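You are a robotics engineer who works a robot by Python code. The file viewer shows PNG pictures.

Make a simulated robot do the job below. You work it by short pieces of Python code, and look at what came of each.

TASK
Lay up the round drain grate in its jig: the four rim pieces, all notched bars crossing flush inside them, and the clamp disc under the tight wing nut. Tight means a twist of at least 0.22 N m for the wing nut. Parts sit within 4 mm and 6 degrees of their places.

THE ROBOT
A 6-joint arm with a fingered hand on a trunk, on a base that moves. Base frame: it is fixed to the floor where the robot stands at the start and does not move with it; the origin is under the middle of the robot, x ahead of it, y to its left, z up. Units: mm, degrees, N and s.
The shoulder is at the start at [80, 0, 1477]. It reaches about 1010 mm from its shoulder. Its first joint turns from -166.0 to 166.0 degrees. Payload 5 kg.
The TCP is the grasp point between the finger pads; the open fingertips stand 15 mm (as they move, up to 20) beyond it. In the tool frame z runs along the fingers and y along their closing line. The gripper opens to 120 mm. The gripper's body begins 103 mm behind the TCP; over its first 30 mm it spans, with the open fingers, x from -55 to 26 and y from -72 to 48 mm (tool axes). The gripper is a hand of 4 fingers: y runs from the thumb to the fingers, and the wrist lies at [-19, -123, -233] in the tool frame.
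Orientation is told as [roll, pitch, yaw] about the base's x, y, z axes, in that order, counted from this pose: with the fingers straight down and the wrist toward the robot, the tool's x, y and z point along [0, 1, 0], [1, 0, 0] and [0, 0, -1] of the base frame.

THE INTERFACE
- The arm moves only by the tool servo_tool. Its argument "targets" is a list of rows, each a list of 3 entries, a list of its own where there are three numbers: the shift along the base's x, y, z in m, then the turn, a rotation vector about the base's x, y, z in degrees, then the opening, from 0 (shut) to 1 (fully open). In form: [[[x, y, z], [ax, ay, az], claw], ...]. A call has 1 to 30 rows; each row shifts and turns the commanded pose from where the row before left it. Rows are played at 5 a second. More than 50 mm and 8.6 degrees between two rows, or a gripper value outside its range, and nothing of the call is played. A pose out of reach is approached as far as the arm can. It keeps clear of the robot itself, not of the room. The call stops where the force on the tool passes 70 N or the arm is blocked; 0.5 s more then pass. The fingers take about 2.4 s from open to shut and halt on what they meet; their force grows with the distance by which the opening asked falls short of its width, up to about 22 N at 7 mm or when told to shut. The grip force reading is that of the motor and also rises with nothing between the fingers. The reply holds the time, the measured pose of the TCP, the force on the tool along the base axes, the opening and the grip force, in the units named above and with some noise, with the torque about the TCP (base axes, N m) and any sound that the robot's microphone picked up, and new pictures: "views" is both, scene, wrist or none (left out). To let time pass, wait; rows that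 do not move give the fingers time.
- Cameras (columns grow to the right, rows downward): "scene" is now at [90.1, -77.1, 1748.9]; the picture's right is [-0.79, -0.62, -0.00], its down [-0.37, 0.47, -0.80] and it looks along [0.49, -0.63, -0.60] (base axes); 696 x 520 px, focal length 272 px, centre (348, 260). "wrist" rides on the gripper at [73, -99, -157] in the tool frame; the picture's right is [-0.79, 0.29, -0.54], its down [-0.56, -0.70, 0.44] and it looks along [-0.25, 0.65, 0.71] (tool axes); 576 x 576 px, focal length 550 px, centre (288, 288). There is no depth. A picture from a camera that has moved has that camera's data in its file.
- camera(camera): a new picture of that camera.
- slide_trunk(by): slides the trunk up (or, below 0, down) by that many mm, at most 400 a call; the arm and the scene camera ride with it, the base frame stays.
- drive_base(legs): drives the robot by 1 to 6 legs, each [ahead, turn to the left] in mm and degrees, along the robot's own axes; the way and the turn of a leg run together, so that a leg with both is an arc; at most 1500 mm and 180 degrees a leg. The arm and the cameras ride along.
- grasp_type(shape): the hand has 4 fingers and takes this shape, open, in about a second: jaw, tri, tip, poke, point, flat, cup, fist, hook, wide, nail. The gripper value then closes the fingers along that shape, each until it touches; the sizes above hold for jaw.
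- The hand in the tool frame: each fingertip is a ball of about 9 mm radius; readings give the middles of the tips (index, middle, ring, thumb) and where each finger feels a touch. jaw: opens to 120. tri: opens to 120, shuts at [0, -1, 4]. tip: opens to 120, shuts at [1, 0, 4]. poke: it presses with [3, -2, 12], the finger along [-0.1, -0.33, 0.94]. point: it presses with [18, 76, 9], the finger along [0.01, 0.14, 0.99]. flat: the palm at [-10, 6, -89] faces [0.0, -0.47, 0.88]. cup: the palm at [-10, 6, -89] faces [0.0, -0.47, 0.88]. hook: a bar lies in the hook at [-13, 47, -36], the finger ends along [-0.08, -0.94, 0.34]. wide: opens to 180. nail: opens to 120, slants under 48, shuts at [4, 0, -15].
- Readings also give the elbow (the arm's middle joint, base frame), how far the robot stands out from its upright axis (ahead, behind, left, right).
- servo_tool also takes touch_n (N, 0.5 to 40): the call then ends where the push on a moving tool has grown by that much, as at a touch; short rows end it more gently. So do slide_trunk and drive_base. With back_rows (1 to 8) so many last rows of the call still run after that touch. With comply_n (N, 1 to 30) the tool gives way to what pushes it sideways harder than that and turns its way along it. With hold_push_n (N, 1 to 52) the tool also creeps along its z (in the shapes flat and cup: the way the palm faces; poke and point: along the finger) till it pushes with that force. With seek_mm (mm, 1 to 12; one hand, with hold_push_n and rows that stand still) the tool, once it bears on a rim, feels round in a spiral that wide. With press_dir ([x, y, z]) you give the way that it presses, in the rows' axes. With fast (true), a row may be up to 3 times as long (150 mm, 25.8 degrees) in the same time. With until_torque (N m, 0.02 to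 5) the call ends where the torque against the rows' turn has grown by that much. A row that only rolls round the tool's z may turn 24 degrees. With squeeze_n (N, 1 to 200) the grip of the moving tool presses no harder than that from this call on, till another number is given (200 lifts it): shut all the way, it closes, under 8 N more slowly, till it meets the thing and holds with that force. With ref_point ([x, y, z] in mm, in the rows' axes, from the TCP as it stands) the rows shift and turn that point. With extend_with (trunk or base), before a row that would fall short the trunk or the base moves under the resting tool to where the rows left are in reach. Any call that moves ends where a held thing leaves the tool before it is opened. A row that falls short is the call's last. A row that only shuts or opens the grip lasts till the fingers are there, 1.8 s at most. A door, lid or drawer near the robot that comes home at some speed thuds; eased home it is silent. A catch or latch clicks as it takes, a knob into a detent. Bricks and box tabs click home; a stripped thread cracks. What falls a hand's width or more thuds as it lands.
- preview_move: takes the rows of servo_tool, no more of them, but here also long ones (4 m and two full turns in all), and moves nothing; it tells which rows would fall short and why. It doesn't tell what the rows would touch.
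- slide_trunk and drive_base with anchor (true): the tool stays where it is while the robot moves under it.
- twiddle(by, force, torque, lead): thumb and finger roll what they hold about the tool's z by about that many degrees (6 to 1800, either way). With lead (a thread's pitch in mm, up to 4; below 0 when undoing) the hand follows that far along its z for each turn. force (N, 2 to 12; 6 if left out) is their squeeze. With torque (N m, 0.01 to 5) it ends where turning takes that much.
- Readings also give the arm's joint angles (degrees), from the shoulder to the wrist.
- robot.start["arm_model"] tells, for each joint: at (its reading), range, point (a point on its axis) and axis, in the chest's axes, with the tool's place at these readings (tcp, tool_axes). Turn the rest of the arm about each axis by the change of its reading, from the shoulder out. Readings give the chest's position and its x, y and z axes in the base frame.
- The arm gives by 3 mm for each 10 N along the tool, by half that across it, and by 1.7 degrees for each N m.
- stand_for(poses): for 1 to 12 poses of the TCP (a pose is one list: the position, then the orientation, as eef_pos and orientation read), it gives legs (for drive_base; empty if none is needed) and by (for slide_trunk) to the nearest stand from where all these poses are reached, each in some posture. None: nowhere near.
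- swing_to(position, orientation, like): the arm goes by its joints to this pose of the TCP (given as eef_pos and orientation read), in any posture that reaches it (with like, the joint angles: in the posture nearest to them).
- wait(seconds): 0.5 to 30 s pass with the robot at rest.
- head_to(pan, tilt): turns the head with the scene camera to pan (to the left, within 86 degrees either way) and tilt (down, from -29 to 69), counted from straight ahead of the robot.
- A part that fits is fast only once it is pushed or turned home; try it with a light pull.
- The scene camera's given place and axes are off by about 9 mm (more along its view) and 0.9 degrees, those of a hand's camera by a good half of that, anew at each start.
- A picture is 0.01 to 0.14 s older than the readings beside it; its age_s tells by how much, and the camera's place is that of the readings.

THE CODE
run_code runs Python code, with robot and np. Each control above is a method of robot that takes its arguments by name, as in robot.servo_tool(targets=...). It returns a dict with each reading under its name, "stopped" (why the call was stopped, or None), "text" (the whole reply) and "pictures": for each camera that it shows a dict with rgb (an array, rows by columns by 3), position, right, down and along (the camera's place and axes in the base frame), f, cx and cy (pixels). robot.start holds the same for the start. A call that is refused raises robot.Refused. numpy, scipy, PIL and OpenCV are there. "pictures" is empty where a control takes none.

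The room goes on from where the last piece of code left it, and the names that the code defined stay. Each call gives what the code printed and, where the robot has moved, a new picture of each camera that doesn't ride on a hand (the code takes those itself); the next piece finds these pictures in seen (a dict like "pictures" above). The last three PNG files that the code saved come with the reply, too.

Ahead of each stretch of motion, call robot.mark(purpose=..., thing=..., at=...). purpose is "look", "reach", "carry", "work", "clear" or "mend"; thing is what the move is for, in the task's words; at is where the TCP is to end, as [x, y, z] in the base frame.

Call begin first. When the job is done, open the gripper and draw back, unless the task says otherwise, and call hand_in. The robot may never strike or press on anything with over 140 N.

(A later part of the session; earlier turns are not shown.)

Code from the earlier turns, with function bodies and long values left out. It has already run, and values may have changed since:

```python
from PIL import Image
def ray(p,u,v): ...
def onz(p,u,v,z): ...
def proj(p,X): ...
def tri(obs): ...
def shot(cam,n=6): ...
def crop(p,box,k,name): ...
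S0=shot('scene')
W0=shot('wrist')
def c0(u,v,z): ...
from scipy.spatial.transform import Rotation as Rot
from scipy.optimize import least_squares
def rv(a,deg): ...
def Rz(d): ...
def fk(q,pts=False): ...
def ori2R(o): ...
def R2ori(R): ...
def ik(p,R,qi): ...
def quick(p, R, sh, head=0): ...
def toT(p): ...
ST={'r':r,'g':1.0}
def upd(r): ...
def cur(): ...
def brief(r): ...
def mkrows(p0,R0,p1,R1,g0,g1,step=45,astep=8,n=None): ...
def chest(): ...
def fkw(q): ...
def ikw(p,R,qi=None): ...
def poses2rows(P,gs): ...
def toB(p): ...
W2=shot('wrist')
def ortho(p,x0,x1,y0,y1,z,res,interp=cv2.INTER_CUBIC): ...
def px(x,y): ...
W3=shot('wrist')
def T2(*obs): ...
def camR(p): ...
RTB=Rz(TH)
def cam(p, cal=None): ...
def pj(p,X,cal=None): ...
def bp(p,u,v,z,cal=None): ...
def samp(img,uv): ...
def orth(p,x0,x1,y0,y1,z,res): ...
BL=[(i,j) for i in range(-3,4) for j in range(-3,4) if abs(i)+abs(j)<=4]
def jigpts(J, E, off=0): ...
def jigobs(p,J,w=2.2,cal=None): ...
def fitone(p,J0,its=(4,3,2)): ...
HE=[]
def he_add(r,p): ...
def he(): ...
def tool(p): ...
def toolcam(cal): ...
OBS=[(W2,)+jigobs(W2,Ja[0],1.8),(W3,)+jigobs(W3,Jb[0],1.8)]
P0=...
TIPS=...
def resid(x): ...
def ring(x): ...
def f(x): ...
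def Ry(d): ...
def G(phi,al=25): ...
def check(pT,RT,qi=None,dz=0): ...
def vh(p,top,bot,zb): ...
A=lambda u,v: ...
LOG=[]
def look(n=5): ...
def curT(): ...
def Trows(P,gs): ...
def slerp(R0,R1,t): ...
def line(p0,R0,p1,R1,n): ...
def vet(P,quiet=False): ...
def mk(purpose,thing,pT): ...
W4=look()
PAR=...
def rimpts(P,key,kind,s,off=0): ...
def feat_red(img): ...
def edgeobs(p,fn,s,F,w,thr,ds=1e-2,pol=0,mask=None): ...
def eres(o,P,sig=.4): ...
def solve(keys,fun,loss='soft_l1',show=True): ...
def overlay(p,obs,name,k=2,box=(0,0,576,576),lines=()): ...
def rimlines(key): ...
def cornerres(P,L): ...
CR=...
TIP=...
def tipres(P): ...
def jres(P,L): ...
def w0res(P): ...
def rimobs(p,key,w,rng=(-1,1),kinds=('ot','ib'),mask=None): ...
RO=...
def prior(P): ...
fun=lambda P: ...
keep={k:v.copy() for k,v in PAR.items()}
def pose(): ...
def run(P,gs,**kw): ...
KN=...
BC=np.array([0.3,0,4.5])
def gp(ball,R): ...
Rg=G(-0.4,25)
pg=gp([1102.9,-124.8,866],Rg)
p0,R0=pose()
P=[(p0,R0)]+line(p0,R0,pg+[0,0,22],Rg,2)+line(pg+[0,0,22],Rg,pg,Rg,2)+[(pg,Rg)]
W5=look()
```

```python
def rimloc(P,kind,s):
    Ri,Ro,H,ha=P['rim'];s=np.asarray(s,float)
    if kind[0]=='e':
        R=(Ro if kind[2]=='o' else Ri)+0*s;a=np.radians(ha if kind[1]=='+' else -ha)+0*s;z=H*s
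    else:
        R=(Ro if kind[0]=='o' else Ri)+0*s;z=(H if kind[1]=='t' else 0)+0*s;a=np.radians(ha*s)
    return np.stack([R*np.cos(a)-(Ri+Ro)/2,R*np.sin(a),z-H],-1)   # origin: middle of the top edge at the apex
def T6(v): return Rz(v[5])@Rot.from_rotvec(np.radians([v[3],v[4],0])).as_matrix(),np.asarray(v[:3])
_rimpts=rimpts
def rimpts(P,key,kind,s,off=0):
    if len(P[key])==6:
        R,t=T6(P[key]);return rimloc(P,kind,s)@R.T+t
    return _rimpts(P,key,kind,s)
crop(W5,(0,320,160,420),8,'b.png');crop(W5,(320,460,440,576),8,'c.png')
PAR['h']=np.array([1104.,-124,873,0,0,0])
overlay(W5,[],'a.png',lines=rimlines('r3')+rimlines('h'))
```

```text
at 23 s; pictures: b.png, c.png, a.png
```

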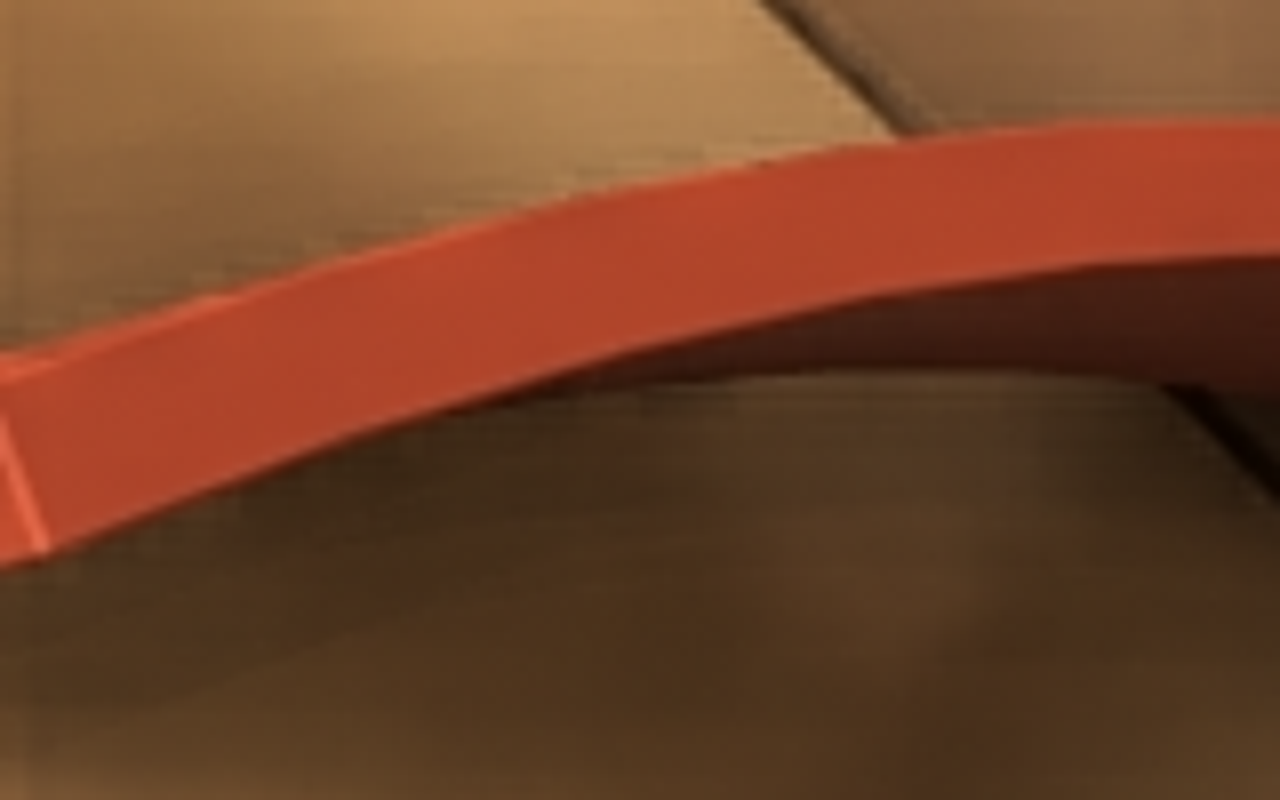

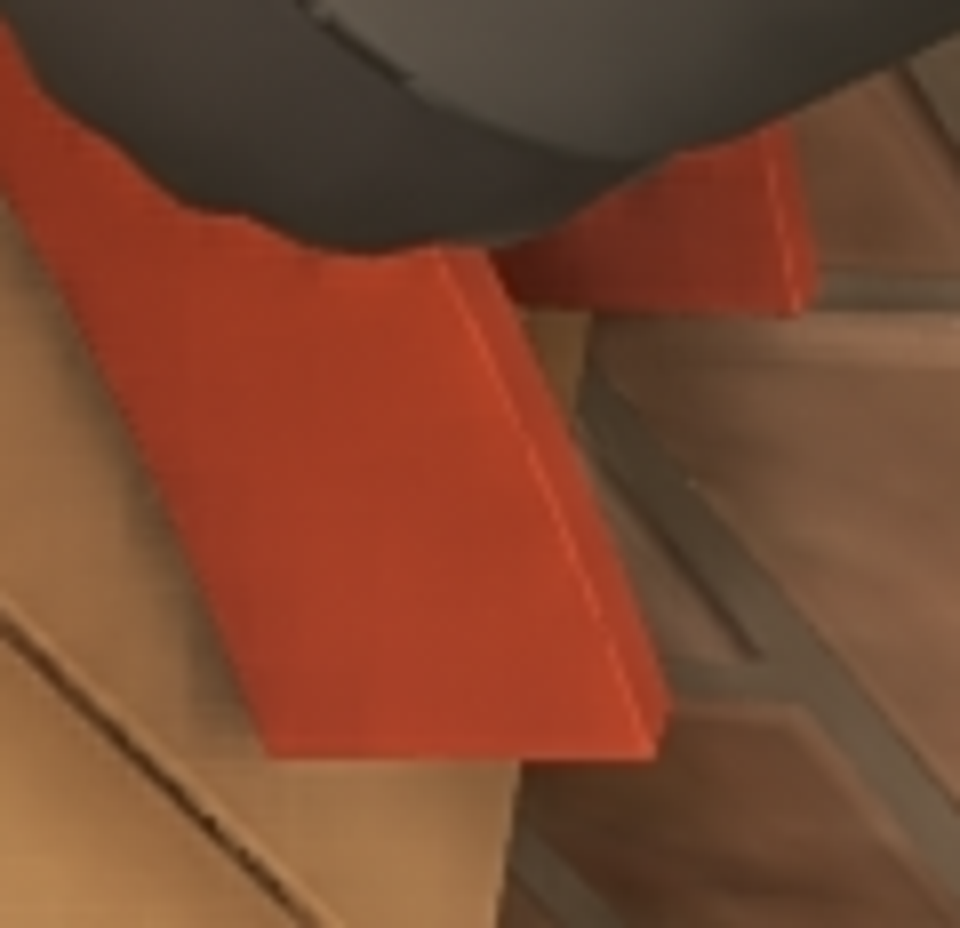

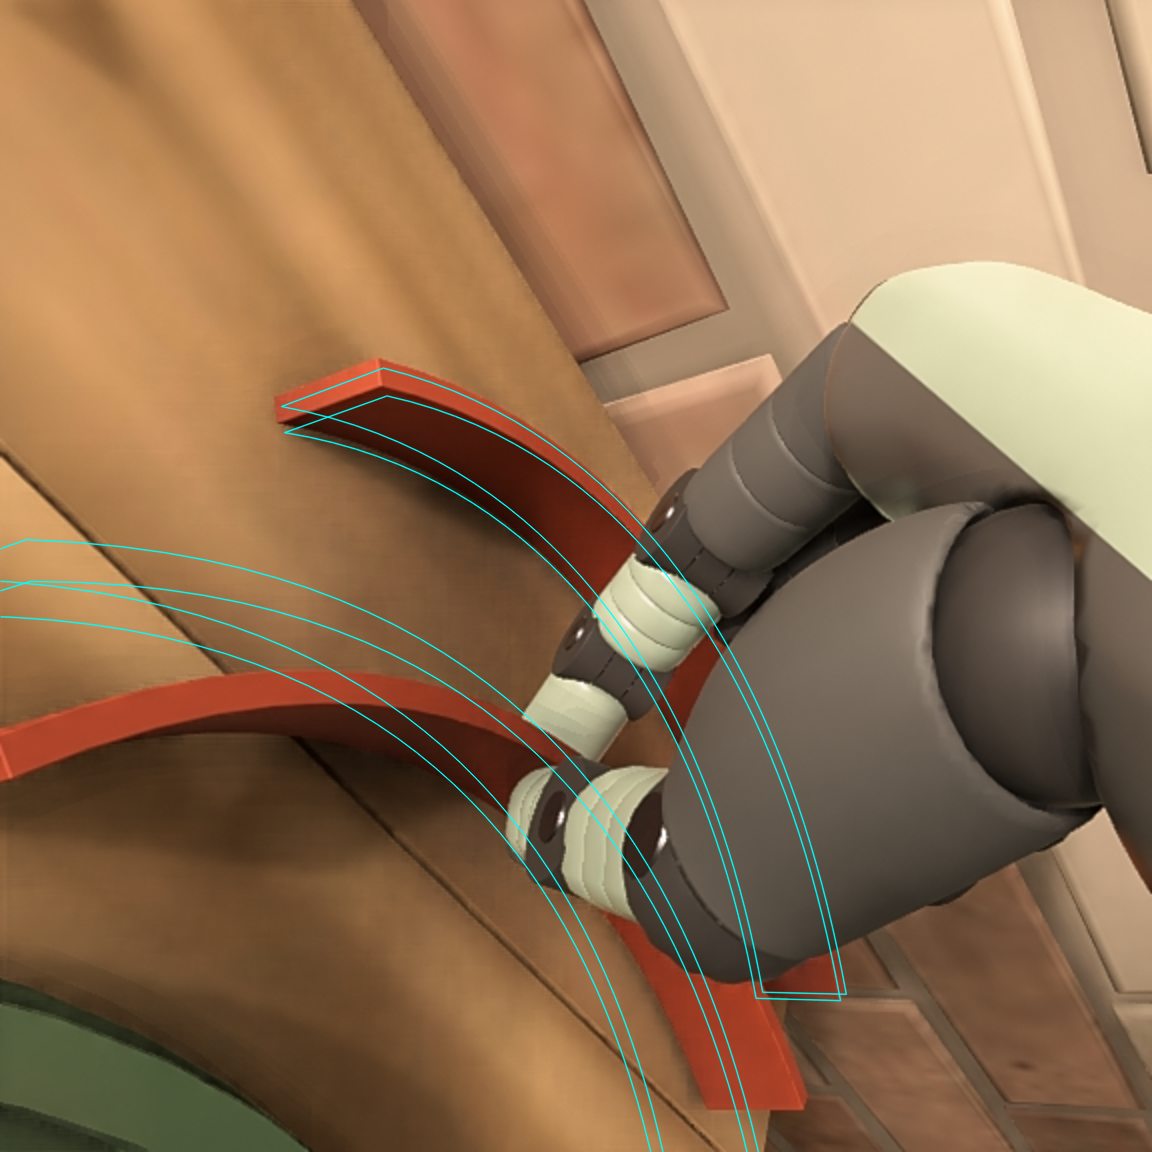

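```python
C5=[(W5,'h','e+i',1,(47/8,320+553/8),.7),(W5,'h','e-i',1,(320+655/8,460+758/8),.7),(W5,'h','e-i',0,(320+272/8,460+757/8),.7),(W5,'h','e-o',1,(320+672/8,460+708/8),.7)]
CR2=CR+[(W5,'r3','e+i',1,(191.5,193),.8),(W5,'r3','e+i',0,(139,211.7),.8),(W5,'r3','e+o',1,(189.7,179.7),.8),(W5,'r3','e-i',1,(320+798/8,460+317/8),.7)]
PAR['h'][5]=14
K=['cal','J','rim','zt','r3','r4','ball','h']
base=lambda P:cornerres(P,CR2+C5)+tipres(P)+jres(P,OBS)+w0res(P)+prior(P)+[eres(o,P) for o in RO]
solve(K,lambda P:base(P)+[(P['h']-[1104,-124,873,0,0,14])/[3,3,2,3,3,10]])
for w in(6,2):
    R5=rimobs(W5,'r3',w,(.3,.95))+rimobs(W5,'h',w,(.15,.6))+rimobs(W5,'h',w,(-.97,-.7))+rimobs(W5,'h',w,(.6,.9),('ot',))+rimobs(W5,'h',w,(.8,.98),('it',))
    r=solve(K,lambda P:base(P)+[eres(o,P) for o in R5],show=w==2)
print(np.round(cornerres(PAR,CR2+C5),1).tolist(),tipres(PAR),np.round(w0res(PAR),1).tolist())
overlay(W5,R5,'a.png',lines=rimlines('r3')+rimlines('h'))
print(np.round(HE,3))
```

```text
cal [ -0.53  -0.21 -10.53  -0.27   0.47   0.79] +- [0.66 0.54 1.15 0.04 0.07 0.08]
J [862.77 -86.33 870.72  -0.49  35.81  14.27  14.83  14.13  14.02] +- [0.76 0.53 1.01 0.09 0.05 0.2  0.21 0.28 0.28]
rim [148.28 152.95  24.27  43.66] +- [0.74 0.75 0.19 0.16]
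zt [848.62] +- [1.04]
r3 [1019.47 -148.17   -0.33] +- [0.97 0.94 0.14]
r4 [ 952.51 -123.76   -0.39] +- [0.96 0.79 0.24]
ball [8.36] +- [0.52]
h [1107.71 -121.55  873.15    0.08    3.54   13.61] +- [1.04 1.45 1.65 0.64 0.9  0.22]
cost 65.91328669931598 1364
cal [ -0.05   0.91 -10.81  -0.08   0.32   0.94] +- [0.58 0.45 1.13 0.03 0.07 0.07]
J [862.98 -85.45 870.17  -0.49  35.89  14.4   14.76  14.12  14.1 ] +- [0.77 0.53 0.96 0.09 0.05 0.18 0.2  0.33 0.34]
rim [146.84 151.61  23.69  43.19] +- [0.64 0.63 0.09 0.2 ]
zt [851.23] +- [0.91]
r3 [1018.25 -145.37   -0.28] +- [1.02 0.81 0.21]
r4 [ 952.09 -121.75    0.1 ] +- [1.02 0.71 0.28]
ball [8.66] +- [0.43]
h [1103.66 -117.91  876.77    1.06    3.8    13.99] +- [0.88 0.91 1.09 0.17 0.25 0.11]
cost 131.23202520183105 1832
[[-0.6, 0.2], [-0.3, -0.1], [0.1, -0.3], [-0.8, -0.5], [0.2, -0.2], [0.4, 0.1], [-1.5, -1.6], [-0.1, -1.4], [-1.1, -1.5], [2.1, 2.2], [4.6, 2.3], [2.1, 1.1], [2.3, -3.4], [0.0, 2.7], [-0.8, 1.3], [-0.4, 1.0], [-0.2, -0.1]] [array([-0.21,  0.25,  0.57,  0.3 , -0.04, -0.93, -0.34,  0.07,  0.66,  0.95, -0.25, -0.07, -0.16, -0.45, -0.66, -0.82]), array([-0.85])] [[-0.8, -0.3], [0.9, -2.6], [-1.0, -0.2], [0.7, -0.7], [-0.7, 0.1], [1.6, 1.4], [0.1, 0.6]]
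[[  72.57  -97.77 -156.6    -0.61    0.84    2.46]
 [  72.77  -98.97 -157.49   -0.61    0.83    2.45]
 [  72.66  -98.12 -157.44   -0.61    0.84    2.45]
 [  73.27  -97.86 -157.38   -0.61    0.84    2.45]
 [  72.75  -99.53 -156.4    -0.6     0.83    2.46]
 [  72.45  -97.67 -155.18   -0.61    0.84    2.46]
 [  73.62 -100.52 -156.28   -0.61    0.84    2.45]
 [  73.62 -100.52 -156.28   -0.61    0.84    2.45]]
at 23 s; pictures: a.png
```

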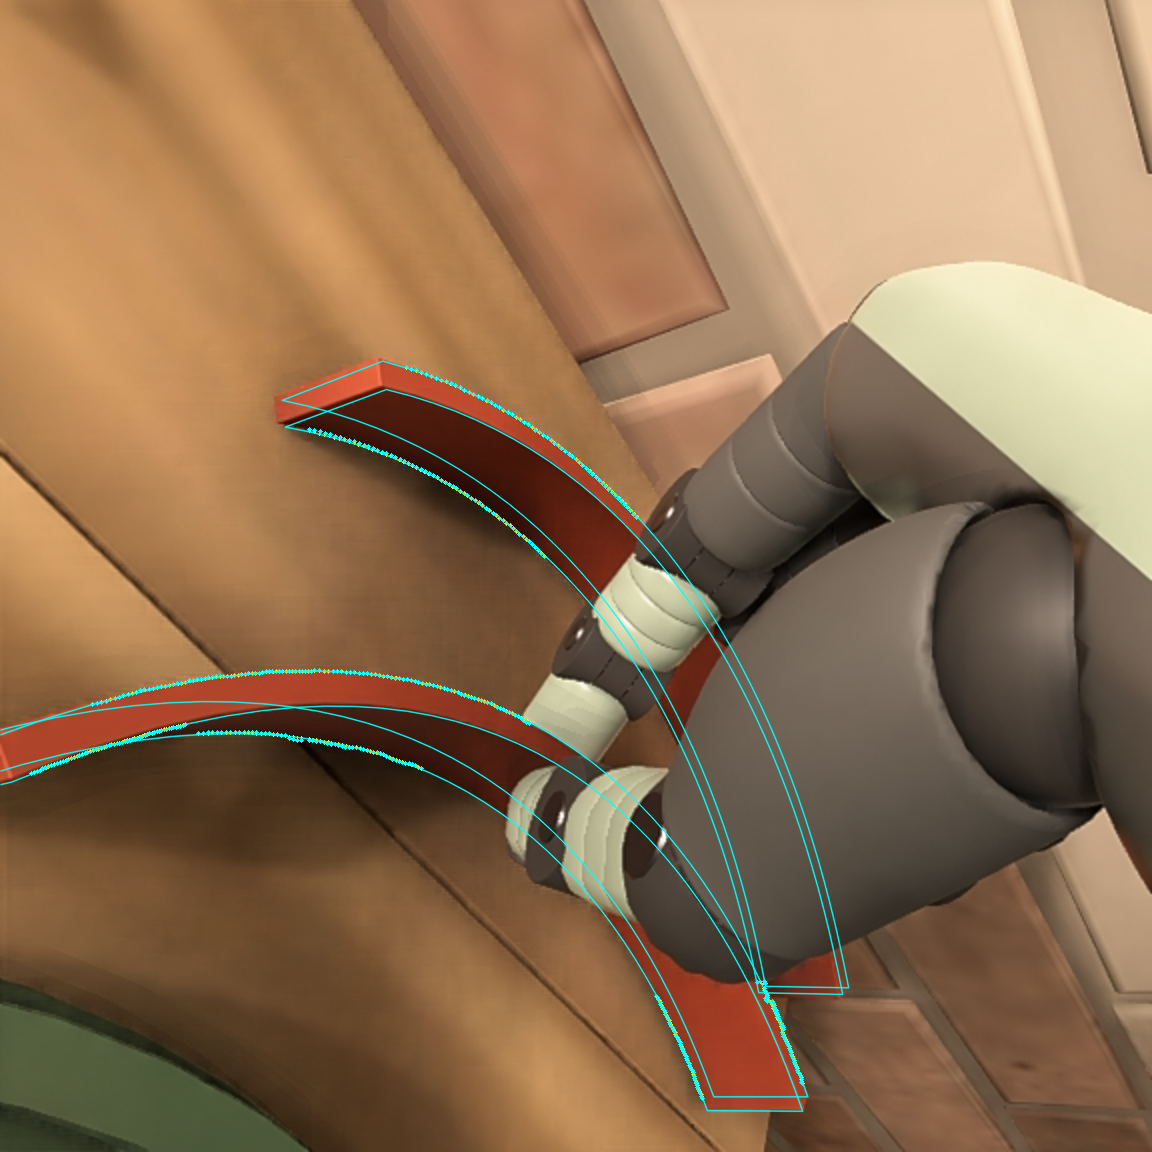

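```python
for p in LOG:
    r=p['r'];c=np.array(r['chest position']);A_=np.array(r['chest axes']).T
    a,R=fk(np.array(r['joint angles']));a=RTB.T@(c+A_@a);R=RTB.T@A_@R
    t,Rt=tool(p)
    print(p['age_s'],toT(c),np.round(A_[2],4).tolist(),'fk-cam',a-t,Rot.from_matrix(R@Rt.T).as_rotvec(degrees=True),'read-cam',toT(r['eef_pos'])-t,Rot.from_matrix(RTB.T@ori2R(r['orientation'])@Rt.T).as_rotvec(degrees=True))
q=robot.camera(camera='wrist')['pictures']['wrist'];print(q['position'],W5['position'],q['along'],W5['along'])
W5b=shot('wrist',5)
d=np.abs(W5b['rgb'].astype(int)-W5['rgb']).sum(2);Image.fromarray(np.clip(d*3,0,255).astype(np.uint8)).save('a.png')
def pnp(p,fun):
    # pose correction of one view against the fixed model
    c0=PAR['cal'].copy()
    r=least_squares(lambda x:np.concatenate([np.ravel(a) for a in fun(dict(PAR,cal=c0+x))]+[x/[1,1,1,.3,.3,.3]]),np.zeros(6));return r.x,r.cost
R5a=[o for o in R5[:2]]
fun=lambda P:cornerres(P,CR)+tipres(P)+jres(P,OBS)+w0res(P)+prior(P)+[eres(o,P) for o in RO]
solve(['cal','J','rim','zt','r3','r4','ball'],fun,show=False)
print(pnp(W5,lambda P:cornerres(P,CR2[9:])))
print(np.round(cornerres(PAR,CR2[9:]),1).tolist())
```

```text
0.033 [ 357.61   45.96 1477.  ] [0.0, 0.0003, 1.0] fk-cam [-0.26 -0.25 -0.59] [-0.04  0.07 -0.16] read-cam [ 1.19 -0.08  0.67] [-0.05 -0.22 -0.06]
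0.043 [ 360.61   46.06 1476.4 ] [-0.0007, 0.0001, 1.0] fk-cam [ 0.88  1.3  -0.04] [ 0.07  0.17 -0.  ] read-cam [-1.16  1.39  0.77] [0.06 0.13 0.12]
0.039 [ 358.75   44.8  1478.2 ] [0.0, 0.0003, 1.0] fk-cam [ 0.4  -0.85  2.04] [-0.03  0.07  0.03] read-cam [ 1.26 -0.59  0.42] [-0.02  0.13 -0.06]
[ 581.8 -818.7  983.3] [ 581.8 -818.7  983.3] [-0.06 -0.84 -0.54] [-0.06 -0.84 -0.54]
(array([ 0.42,  1.08,  1.56, -0.03,  0.02, -0.1 ]), np.float64(3.040740490020834))
[[2.5, 6.2], [4.1, 5.8], [2.4, 5.4], [0.6, 0.9]]
at 23 s; pictures: a.png
```

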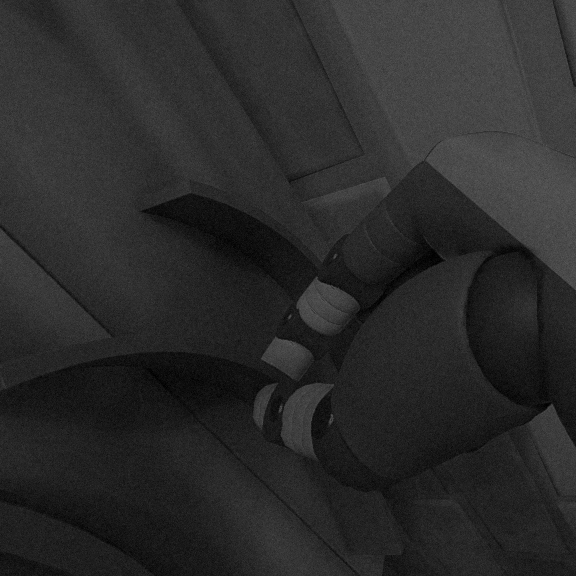

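```python
CH=[toT(p['r']['chest position']) for p in LOG]+[np.array([356.06,45.83,1476.3])]
def fused(r,p=None):
    a1,R1=toT(r['eef_pos']),RTB.T@ori2R(r['orientation'])
    a,R=fk(np.array(r['joint angles']));A_=np.array(r['chest axes']).T
    c=np.mean(CH,0)+[0,0,(-756-r['trunk travel left (down, up)'][0])]
    a2,R2=c+RTB.T@A_@a,RTB.T@A_@R
    if p is None: return .6*a1+.4*a2,slerp(R1,R2,.5)
    a3,R3=tool(p)
    return .5*a1+.3*a2+.2*a3,slerp(slerp(R1,R2,.5),R3,.34)
def run(P,gs,**kw):
    r=upd(robot.servo_tool(targets=Trows(P,gs),**kw));brief(r)
    p=robot.camera(camera='wrist')['pictures']['wrist'];he_add(r,p)
    CH.append(toT(r['chest position'])-[0,0,(-756-r['trunk travel left (down, up)'][0])])
    a,R=fused(r,p);ST['pose']=(a,R)
    ST['cmd']=P[-1] if r['stopped'] is None else (a,R)
    print('   pose',a,'err',a-P[-1][0],Rot.from_matrix(R@P[-1][1].T).as_rotvec(degrees=True),'tips',r['fingertips'][0],r['fingertips'][3],[l for l in r['text'].split('\n') if l.split(':')[0] not in KN and not l.startswith('joints allow')])
    return r
HE.pop()
def look(n=5):
    p=shot('wrist',n);p['r']=ST['r'];LOG.append(p);ST['w']=p;p['tp']=fused(ST['r'],p);return p
c0_=fused(ST['r'],W5);print(c0_[0],ST['r']['trunk travel left (down, up)'])
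r=run([c0_,c0_,c0_],[0,0],squeeze_n=10)
W6=look();crop(W6,(0,0,576,576),2,'a.png')
```

```text
[1104.27 -124.05  873.32] [-756.0, 84.0]
t 24.1 T [1103.3 -124.   872.6] oriT [-25.   -0.3  -0.1] F_T [-1.7  0.7  2.4] M [ 0.01 -0.02 -0.02] gap 8.3 ff 10.4 q [4.5, 24.9, 0.0, 66.1, -18.3, -50.5, -10.5] stop None
   pose [1102.95 -123.55  872.74] err [-1.32  0.51 -0.58] [0.07 0.07 0.04] tips [3.2, 9.5, 3.3] [-0.1, -9.5, 2.9] ['mean force: [-0.08, 0.72, 1.68]', 'touch: [[2.4, 3.9, 4.1], -, -, [1.4, -1.4, 2.0]]']
at 24 s; pictures: scene, a.png
```

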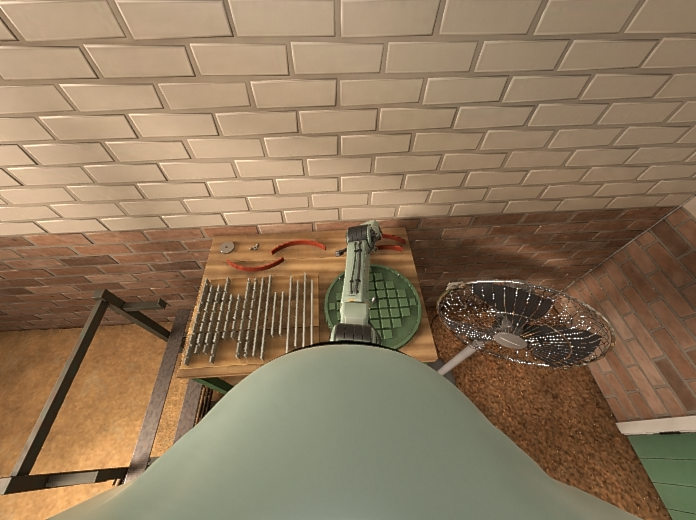

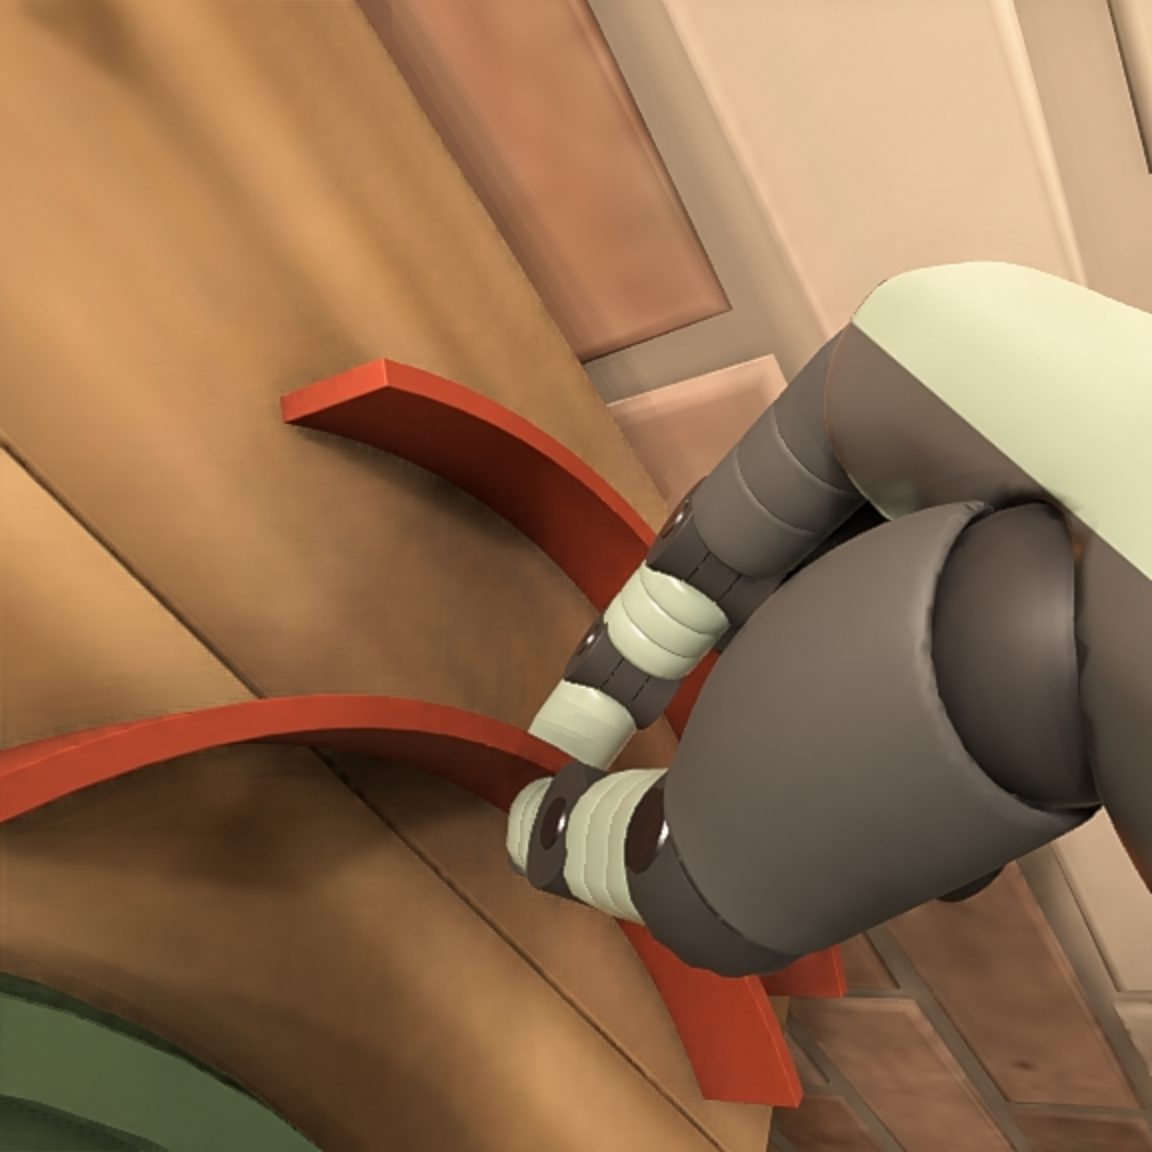

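```python
CAL=PAR['cal'].copy()
def toolray(u,v,x):
    Rc,oc=toolcam(CAL);d=Rc@np.array([(u-288)/550.3,(v-288)/550.3,1]);return oc+d*(x-oc[0])/d[0]
for nm,pts in dict(W6thumb=[(553,820),(645,828)],W6index=[(590,640),(680,517)],W4thumb=[(521,922),(640,892)],W4index=[(617,595),(698,487)],openthumb=[(465,1075),(620,910)],openindex=[(625,497),(690,435)]).items():
    print(nm,[[np.round(toolray(u/2,v/2,x),1).tolist() for x in(10,13)] for u,v in pts])
crop(W6,(230,230,400,500),5,'a.png')
S6=shot('scene',8);crop(S6,(320,205,420,275),12,'b.png')
crop(S0,(425,315,525,400),12,'c.png')
```

```text
W6thumb [[[10.0, -17.2, -14.9], [13.0, -21.2, -21.6]], [[10.0, -28.8, -45.3], [13.0, -32.3, -50.6]]]
W6index [[[10.0, 28.4, -4.0], [13.0, 22.4, -11.2]], [[10.0, 48.7, -26.3], [13.0, 41.7, -32.5]]]
W4thumb [[[10.0, -35.9, -15.7], [13.0, -39.0, -22.4]], [[10.0, -39.5, -48.4], [13.0, -42.5, -53.6]]]
W4index [[[10.0, 37.6, -9.4], [13.0, 31.1, -16.4]], [[10.0, 54.8, -30.0], [13.0, 47.6, -36.0]]]
openthumb [[[10.0, -59.0, -14.2], [13.0, -61.1, -20.9]], [[10.0, -41.1, -44.6], [13.0, -44.1, -50.0]]]
openindex [[[10.0, 78.2, 5.1], [13.0, 69.9, -2.5]], [[10.0, 81.0, -18.7], [13.0, 72.6, -25.2]]]
at 24 s; pictures: a.png, b.png, c.png
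```

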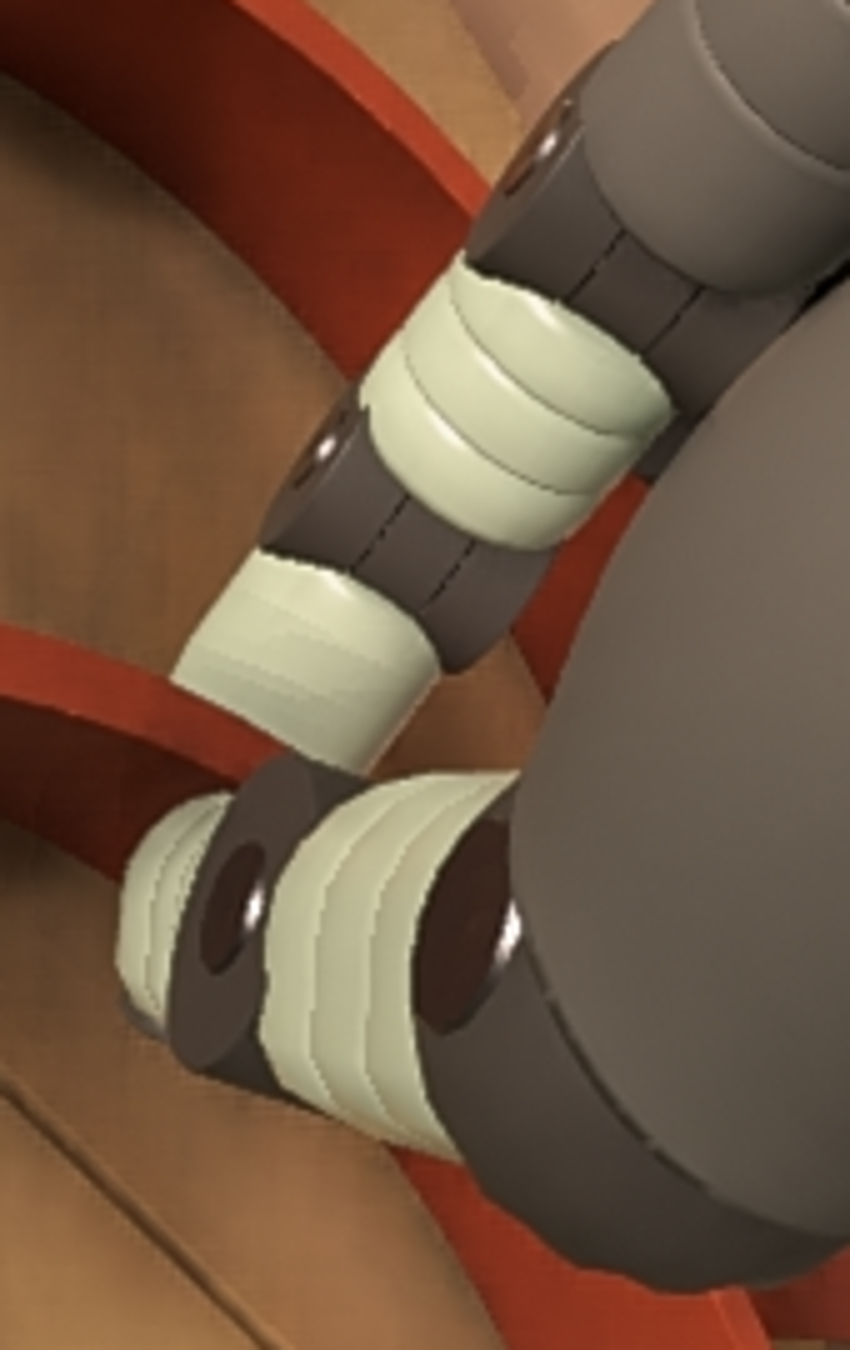

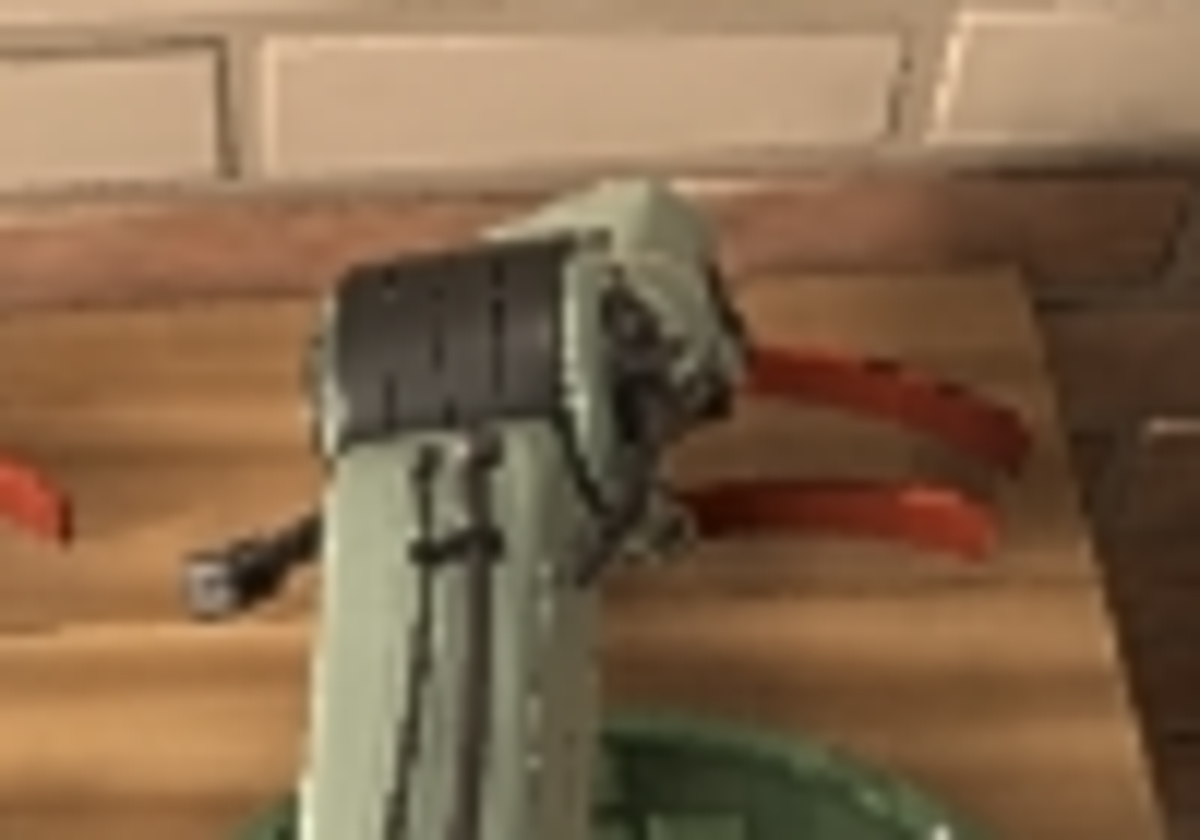

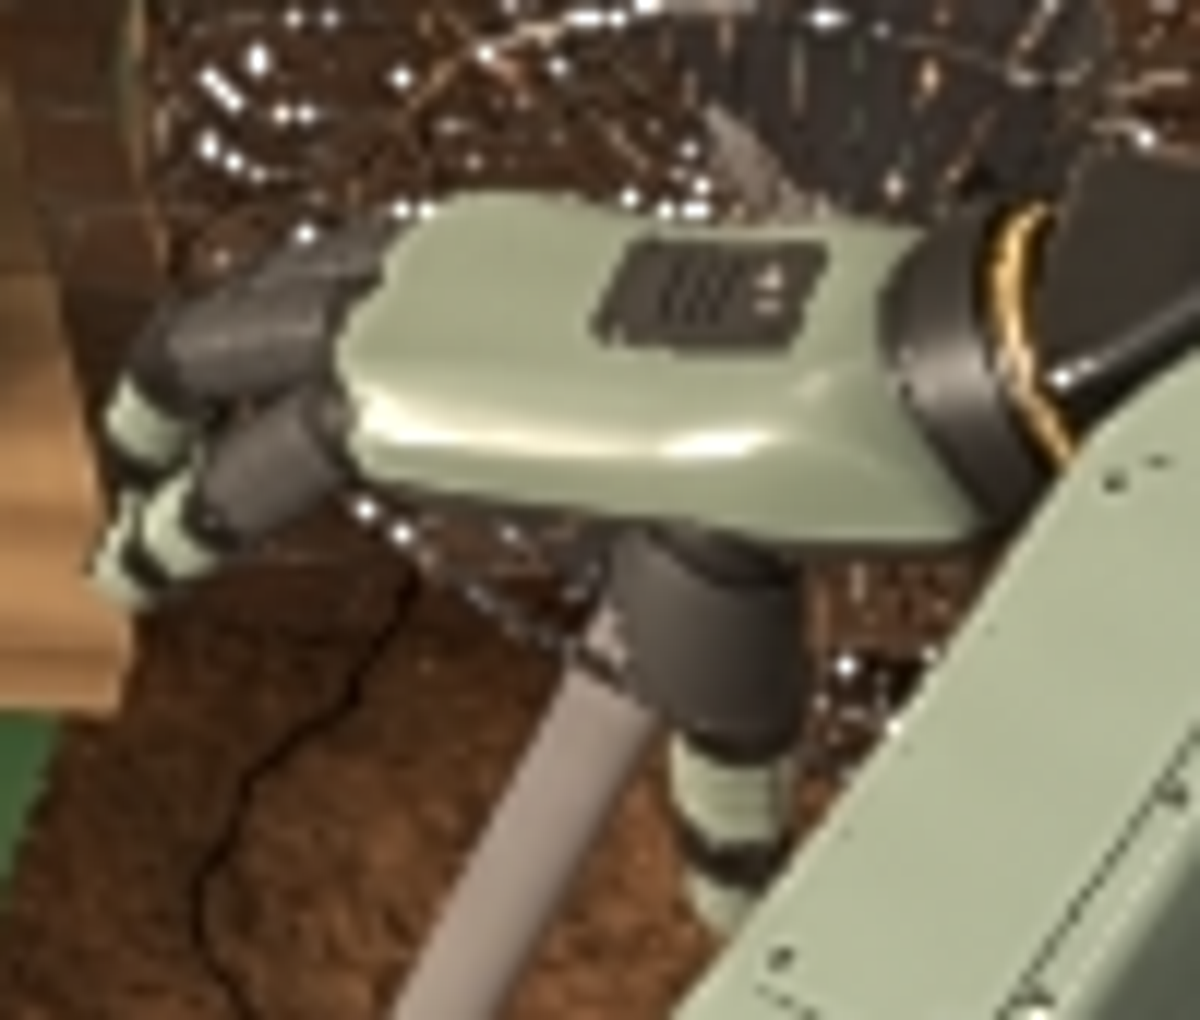

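```python
def spline(W,step=35,astep=7,nmin=1,ease=True):
    # W: list of (p,R) corner poses; rounded corners, even pace, slower at both ends
    dense=[W[0]]
    for (a,Ra),(b,Rb) in zip(W[:-1],W[1:]):
        c=max(np.linalg.norm(b-a)/step,np.degrees(Rot.from_matrix(Rb@Ra.T).magnitude())/astep)
        dense+=line(a,Ra,b,Rb,max(2,int(np.ceil(c*20))))
    N=len(dense)-1;n=max(nmin,int(np.ceil(N/20))+(1 if ease else 0))
    t=np.linspace(0,1,n+1)
    if ease and n>2:
        v=np.ones(n);v[0]=v[-1]=.5;t=np.r_[0,np.cumsum(v)]/v.sum()
    return [dense[int(round(x*N))] for x in t]
p0,R0=ST['pose']
R1=Rz(-15)@R0;p1=np.array([1013.,-89,911])
mk('carry','rim piece',p1)
P=spline([(p0,R0),(p0+[0,0,30],R0),(p0+[-20,8,39],slerp(R0,R1,.25)),(p1,R1)],step=22,astep=4)
vet(P)
r=run(P,[0]*(len(P)-1),squeeze_n=14)
W7=look();crop(W7,(0,0,576,576),2,'a.png')
```

```text
vet: joint margin 45 fan 187 ikerr 0.0
t 26.0 T [1012.9  -88.3  909.7] oriT [-24.8   0.  -15.2] F_T [-0.1 -0.4 -2.5] M [-0.01 -0.02 -0.03] gap 8.5 ff 13.8 q [-1.9, 14.1, 0.0, 88.8, -29.4, -70.2, 6.4] stop None
   pose [1012.76  -88.15  910.08] err [-0.24  0.85 -0.92] [ 0.18  0.18 -0.1 ] tips [3.2, 9.5, 3.3] [1.2, -8.8, 2.7] ['touch: [[2.4, 3.9, 4.0], -, -, [1.0, -1.3, 1.7]]']
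at 26 s; pictures: scene, a.png
```

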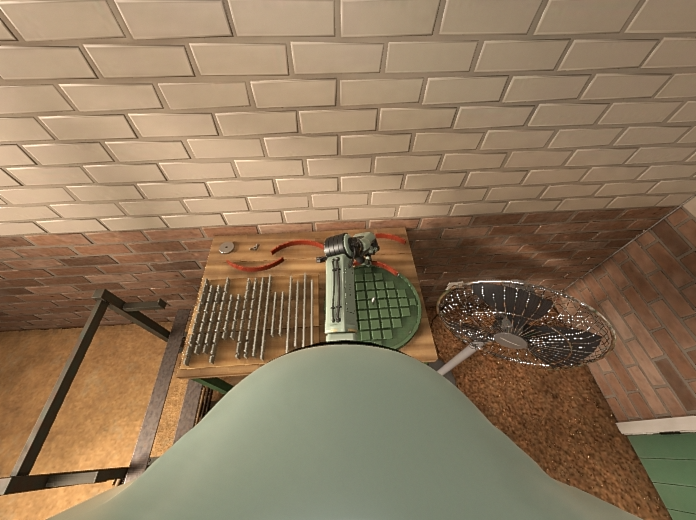

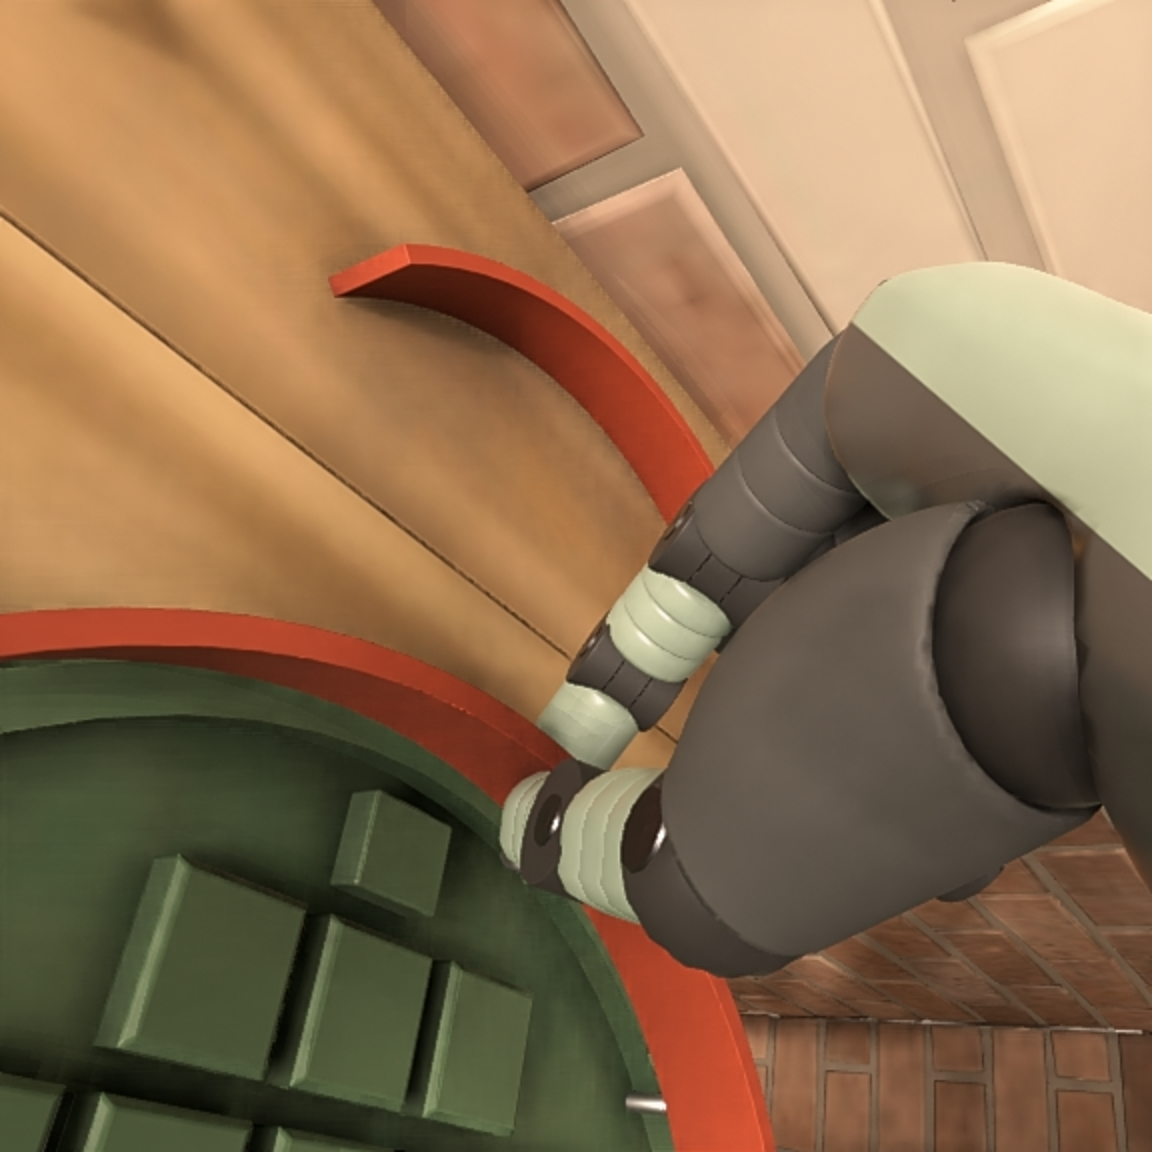

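```python
HEF=he();he=lambda:HEF
_tool=tool
def tool(p):
    Rc,oc=HEF;R=RTB.T@camR(p)@Rc.T;return RTB.T@np.asarray(p['position'],float)-R@oc,R
def setview(p,name,tp=None):
    if tp is not None:p['tp']=tp
    p['key']='v'+name;PAR[p['key']]=np.zeros(6)
def vtool(p,P=None):
    P=PAR if P is None else P
    t,R=p['tp'];d=P.get(p.get('key'),np.zeros(6))
    return t+d[:3],Rot.from_rotvec(np.radians(d[3:])).as_matrix()@R
def camP(p,P=None):
    P=PAR if P is None else P
    if p['f']<400:
        if '_R' not in p: p['_R']=RTB.T@camR(p);p['_o']=RTB.T@np.asarray(p['position'],float)
        c=P.get('scal',np.zeros(6));return p['_R']@Rot.from_rotvec(np.radians(c[3:])).as_matrix(),p['_o']+p['_R']@c[:3]
    t,R=vtool(p,P);Rc,oc=toolcam(P['cal']);return R@Rc,t+R@oc
def pj(p,X,P=None):
    if not isinstance(P,dict):P=None
    R,o=camP(p,P);Y=(np.asarray(X,float)-o)@R
    return np.stack([p['cx']+p['f']*Y[...,0]/Y[...,2],p['cy']+p['f']*Y[...,1]/Y[...,2]],-1)
def bp(p,u,v,z,P=None):
    R,o=camP(p,P);d=R@np.array([(u-p['cx'])/p['f'],(v-p['cy'])/p['f'],1]);return o+d*(z-o[2])/d[2]
def eres(o,P,sig=.4):
    if len(o['s'])==0: return np.zeros(0)
    return ((pj(o['p'],o['fn'](P,o['s']),P)-o['uv'])*o['n']).sum(1)/o.get('sig',sig)/np.sqrt(max(1,len(o['s'])/o.get('neff',6)))
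def cornerres(P,L): return [(pj(p,rimpts(P,key,kind,[s])[0],P)-uv)/sg for p,key,kind,s,uv,sg in L]
def jres(P,L): return [((pj(p,jigpts(P['J'],e),P)-uv)*nn).sum(1)/0.45/np.sqrt(max(1,len(e)/25)) for p,e,uv,nn in L]+[(P['J'][6:]-P['J'][5])/.3]
def w0res(P):
    J=P['J'];return [(pj(W0,Rz(J[3])@np.array([i*J[4]+a*(J[5]-.2),j*J[4]+b*(J[5]-.2),0])+J[:3],P)-[250+u/5,130+v/5])/1.0 for i,j,a,b,u,v in P0]
def vpri(P,V): return [P[p['key']]/[.5,.5,.5,.08,.08,.08] for p in V]
def rd(pos,o,p):
    a,R=tool(p);return .7*toT(pos)+.3*a,slerp(RTB.T@ori2R(o),R,.5)
setview(W0,'0',rd([87.5,-589.5,1056.8],[0,0,.1],W0));setview(W2,'2',rd([346.7,-594.2,1068.8],[.1,-.1,-50],W2));setview(W3,'3',rd([332.8,-711.6,1069.8],[.1,-.3,-59.4],W3))
for p,n in((W4,'4'),(W5,'5'),(W6,'6'),(W7,'7')): setview(p,n,fused(p['r'],p))
VW=[W0,W2,W3,W4,W5,W7]
C7=[(W7,'r3','e+i',1,(205.5,131.7),.8),(W7,'r3','e+i',0,(167,148.3),.8),(W7,'r3','e+o',1,(204,122),.8)]
KK=['cal','J','rim','zt','r3','r4','ball']+[p['key'] for p in VW]
base=lambda P:cornerres(P,CR2+C7)+tipres(P)+jres(P,OBS)+w0res(P)+prior(P)+[eres(o,P) for o in RO+R5[:2]]+vpri(P,VW)
solve(KK,base)
def jiglines():
    J=PAR['J'];L=[]
    for i,j in BL:
        L.append(np.array([[i*J[4]+a,j*J[4]+b,0] for a,b in[(J[5],J[7]),(J[5],-J[8]),(-J[6],-J[8]),(-J[6],J[7]),(J[5],J[7])]])@Rz(J[3]).T+J[:3])
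    t=np.linspace(0,2*np.pi,200);L.append(J[:3]+154*np.stack([np.cos(t),np.sin(t),0*t],-1))
    return L
overlay(W7,[],'a.png',lines=jiglines()+rimlines('r3'))
crop(W7,(0,340,340,576),5,'b.png')
```

```text
cal [ -0.85   1.06 -12.45  -0.14   0.39   0.55] +- [0.65 0.62 1.79 0.11 0.12 0.15]
J [861.72 -85.41 869.91  -0.23  35.94  14.41  14.76  14.15  14.14] +- [1.28 0.79 1.75 0.16 0.16 0.21 0.25 0.33 0.34]
rim [148.51 153.13  24.33  43.66] +- [0.91 0.94 0.21 0.2 ]
zt [849.87] +- [1.23]
r3 [1016.92 -146.49   -0.26] +- [1.39 1.28 0.23]
r4 [ 949.98 -122.4    -0.24] +- [1.36 1.13 0.33]
ball [8.85] +- [0.4]
v0 [-0.03  0.01  0.1   0.02 -0.01  0.02] +- [0.48 0.49 0.5  0.08 0.08 0.08]
v2 [-0.05 -0.19 -0.01 -0.01  0.01 -0.03] +- [0.42 0.47 0.44 0.07 0.07 0.07]
v3 [ 0.01  0.3  -0.11  0.01  0.06  0.02] +- [0.43 0.45 0.45 0.07 0.09 0.07]
v4 [ 0.69  0.28 -0.02  0.01 -0.06 -0.02] +- [0.74 0.43 0.42 0.08 0.1  0.08]
v5 [-1.01 -0.18 -0.18 -0.02  0.01  0.02] +- [0.8  0.41 0.43 0.08 0.08 0.08]
v7 [ 0.12 -0.18  0.24 -0.   -0.01 -0.01] +- [0.47 0.48 0.48 0.08 0.08 0.08]
cost 36.02637126864748 1512
at 26 s; pictures: a.png, b.png
```

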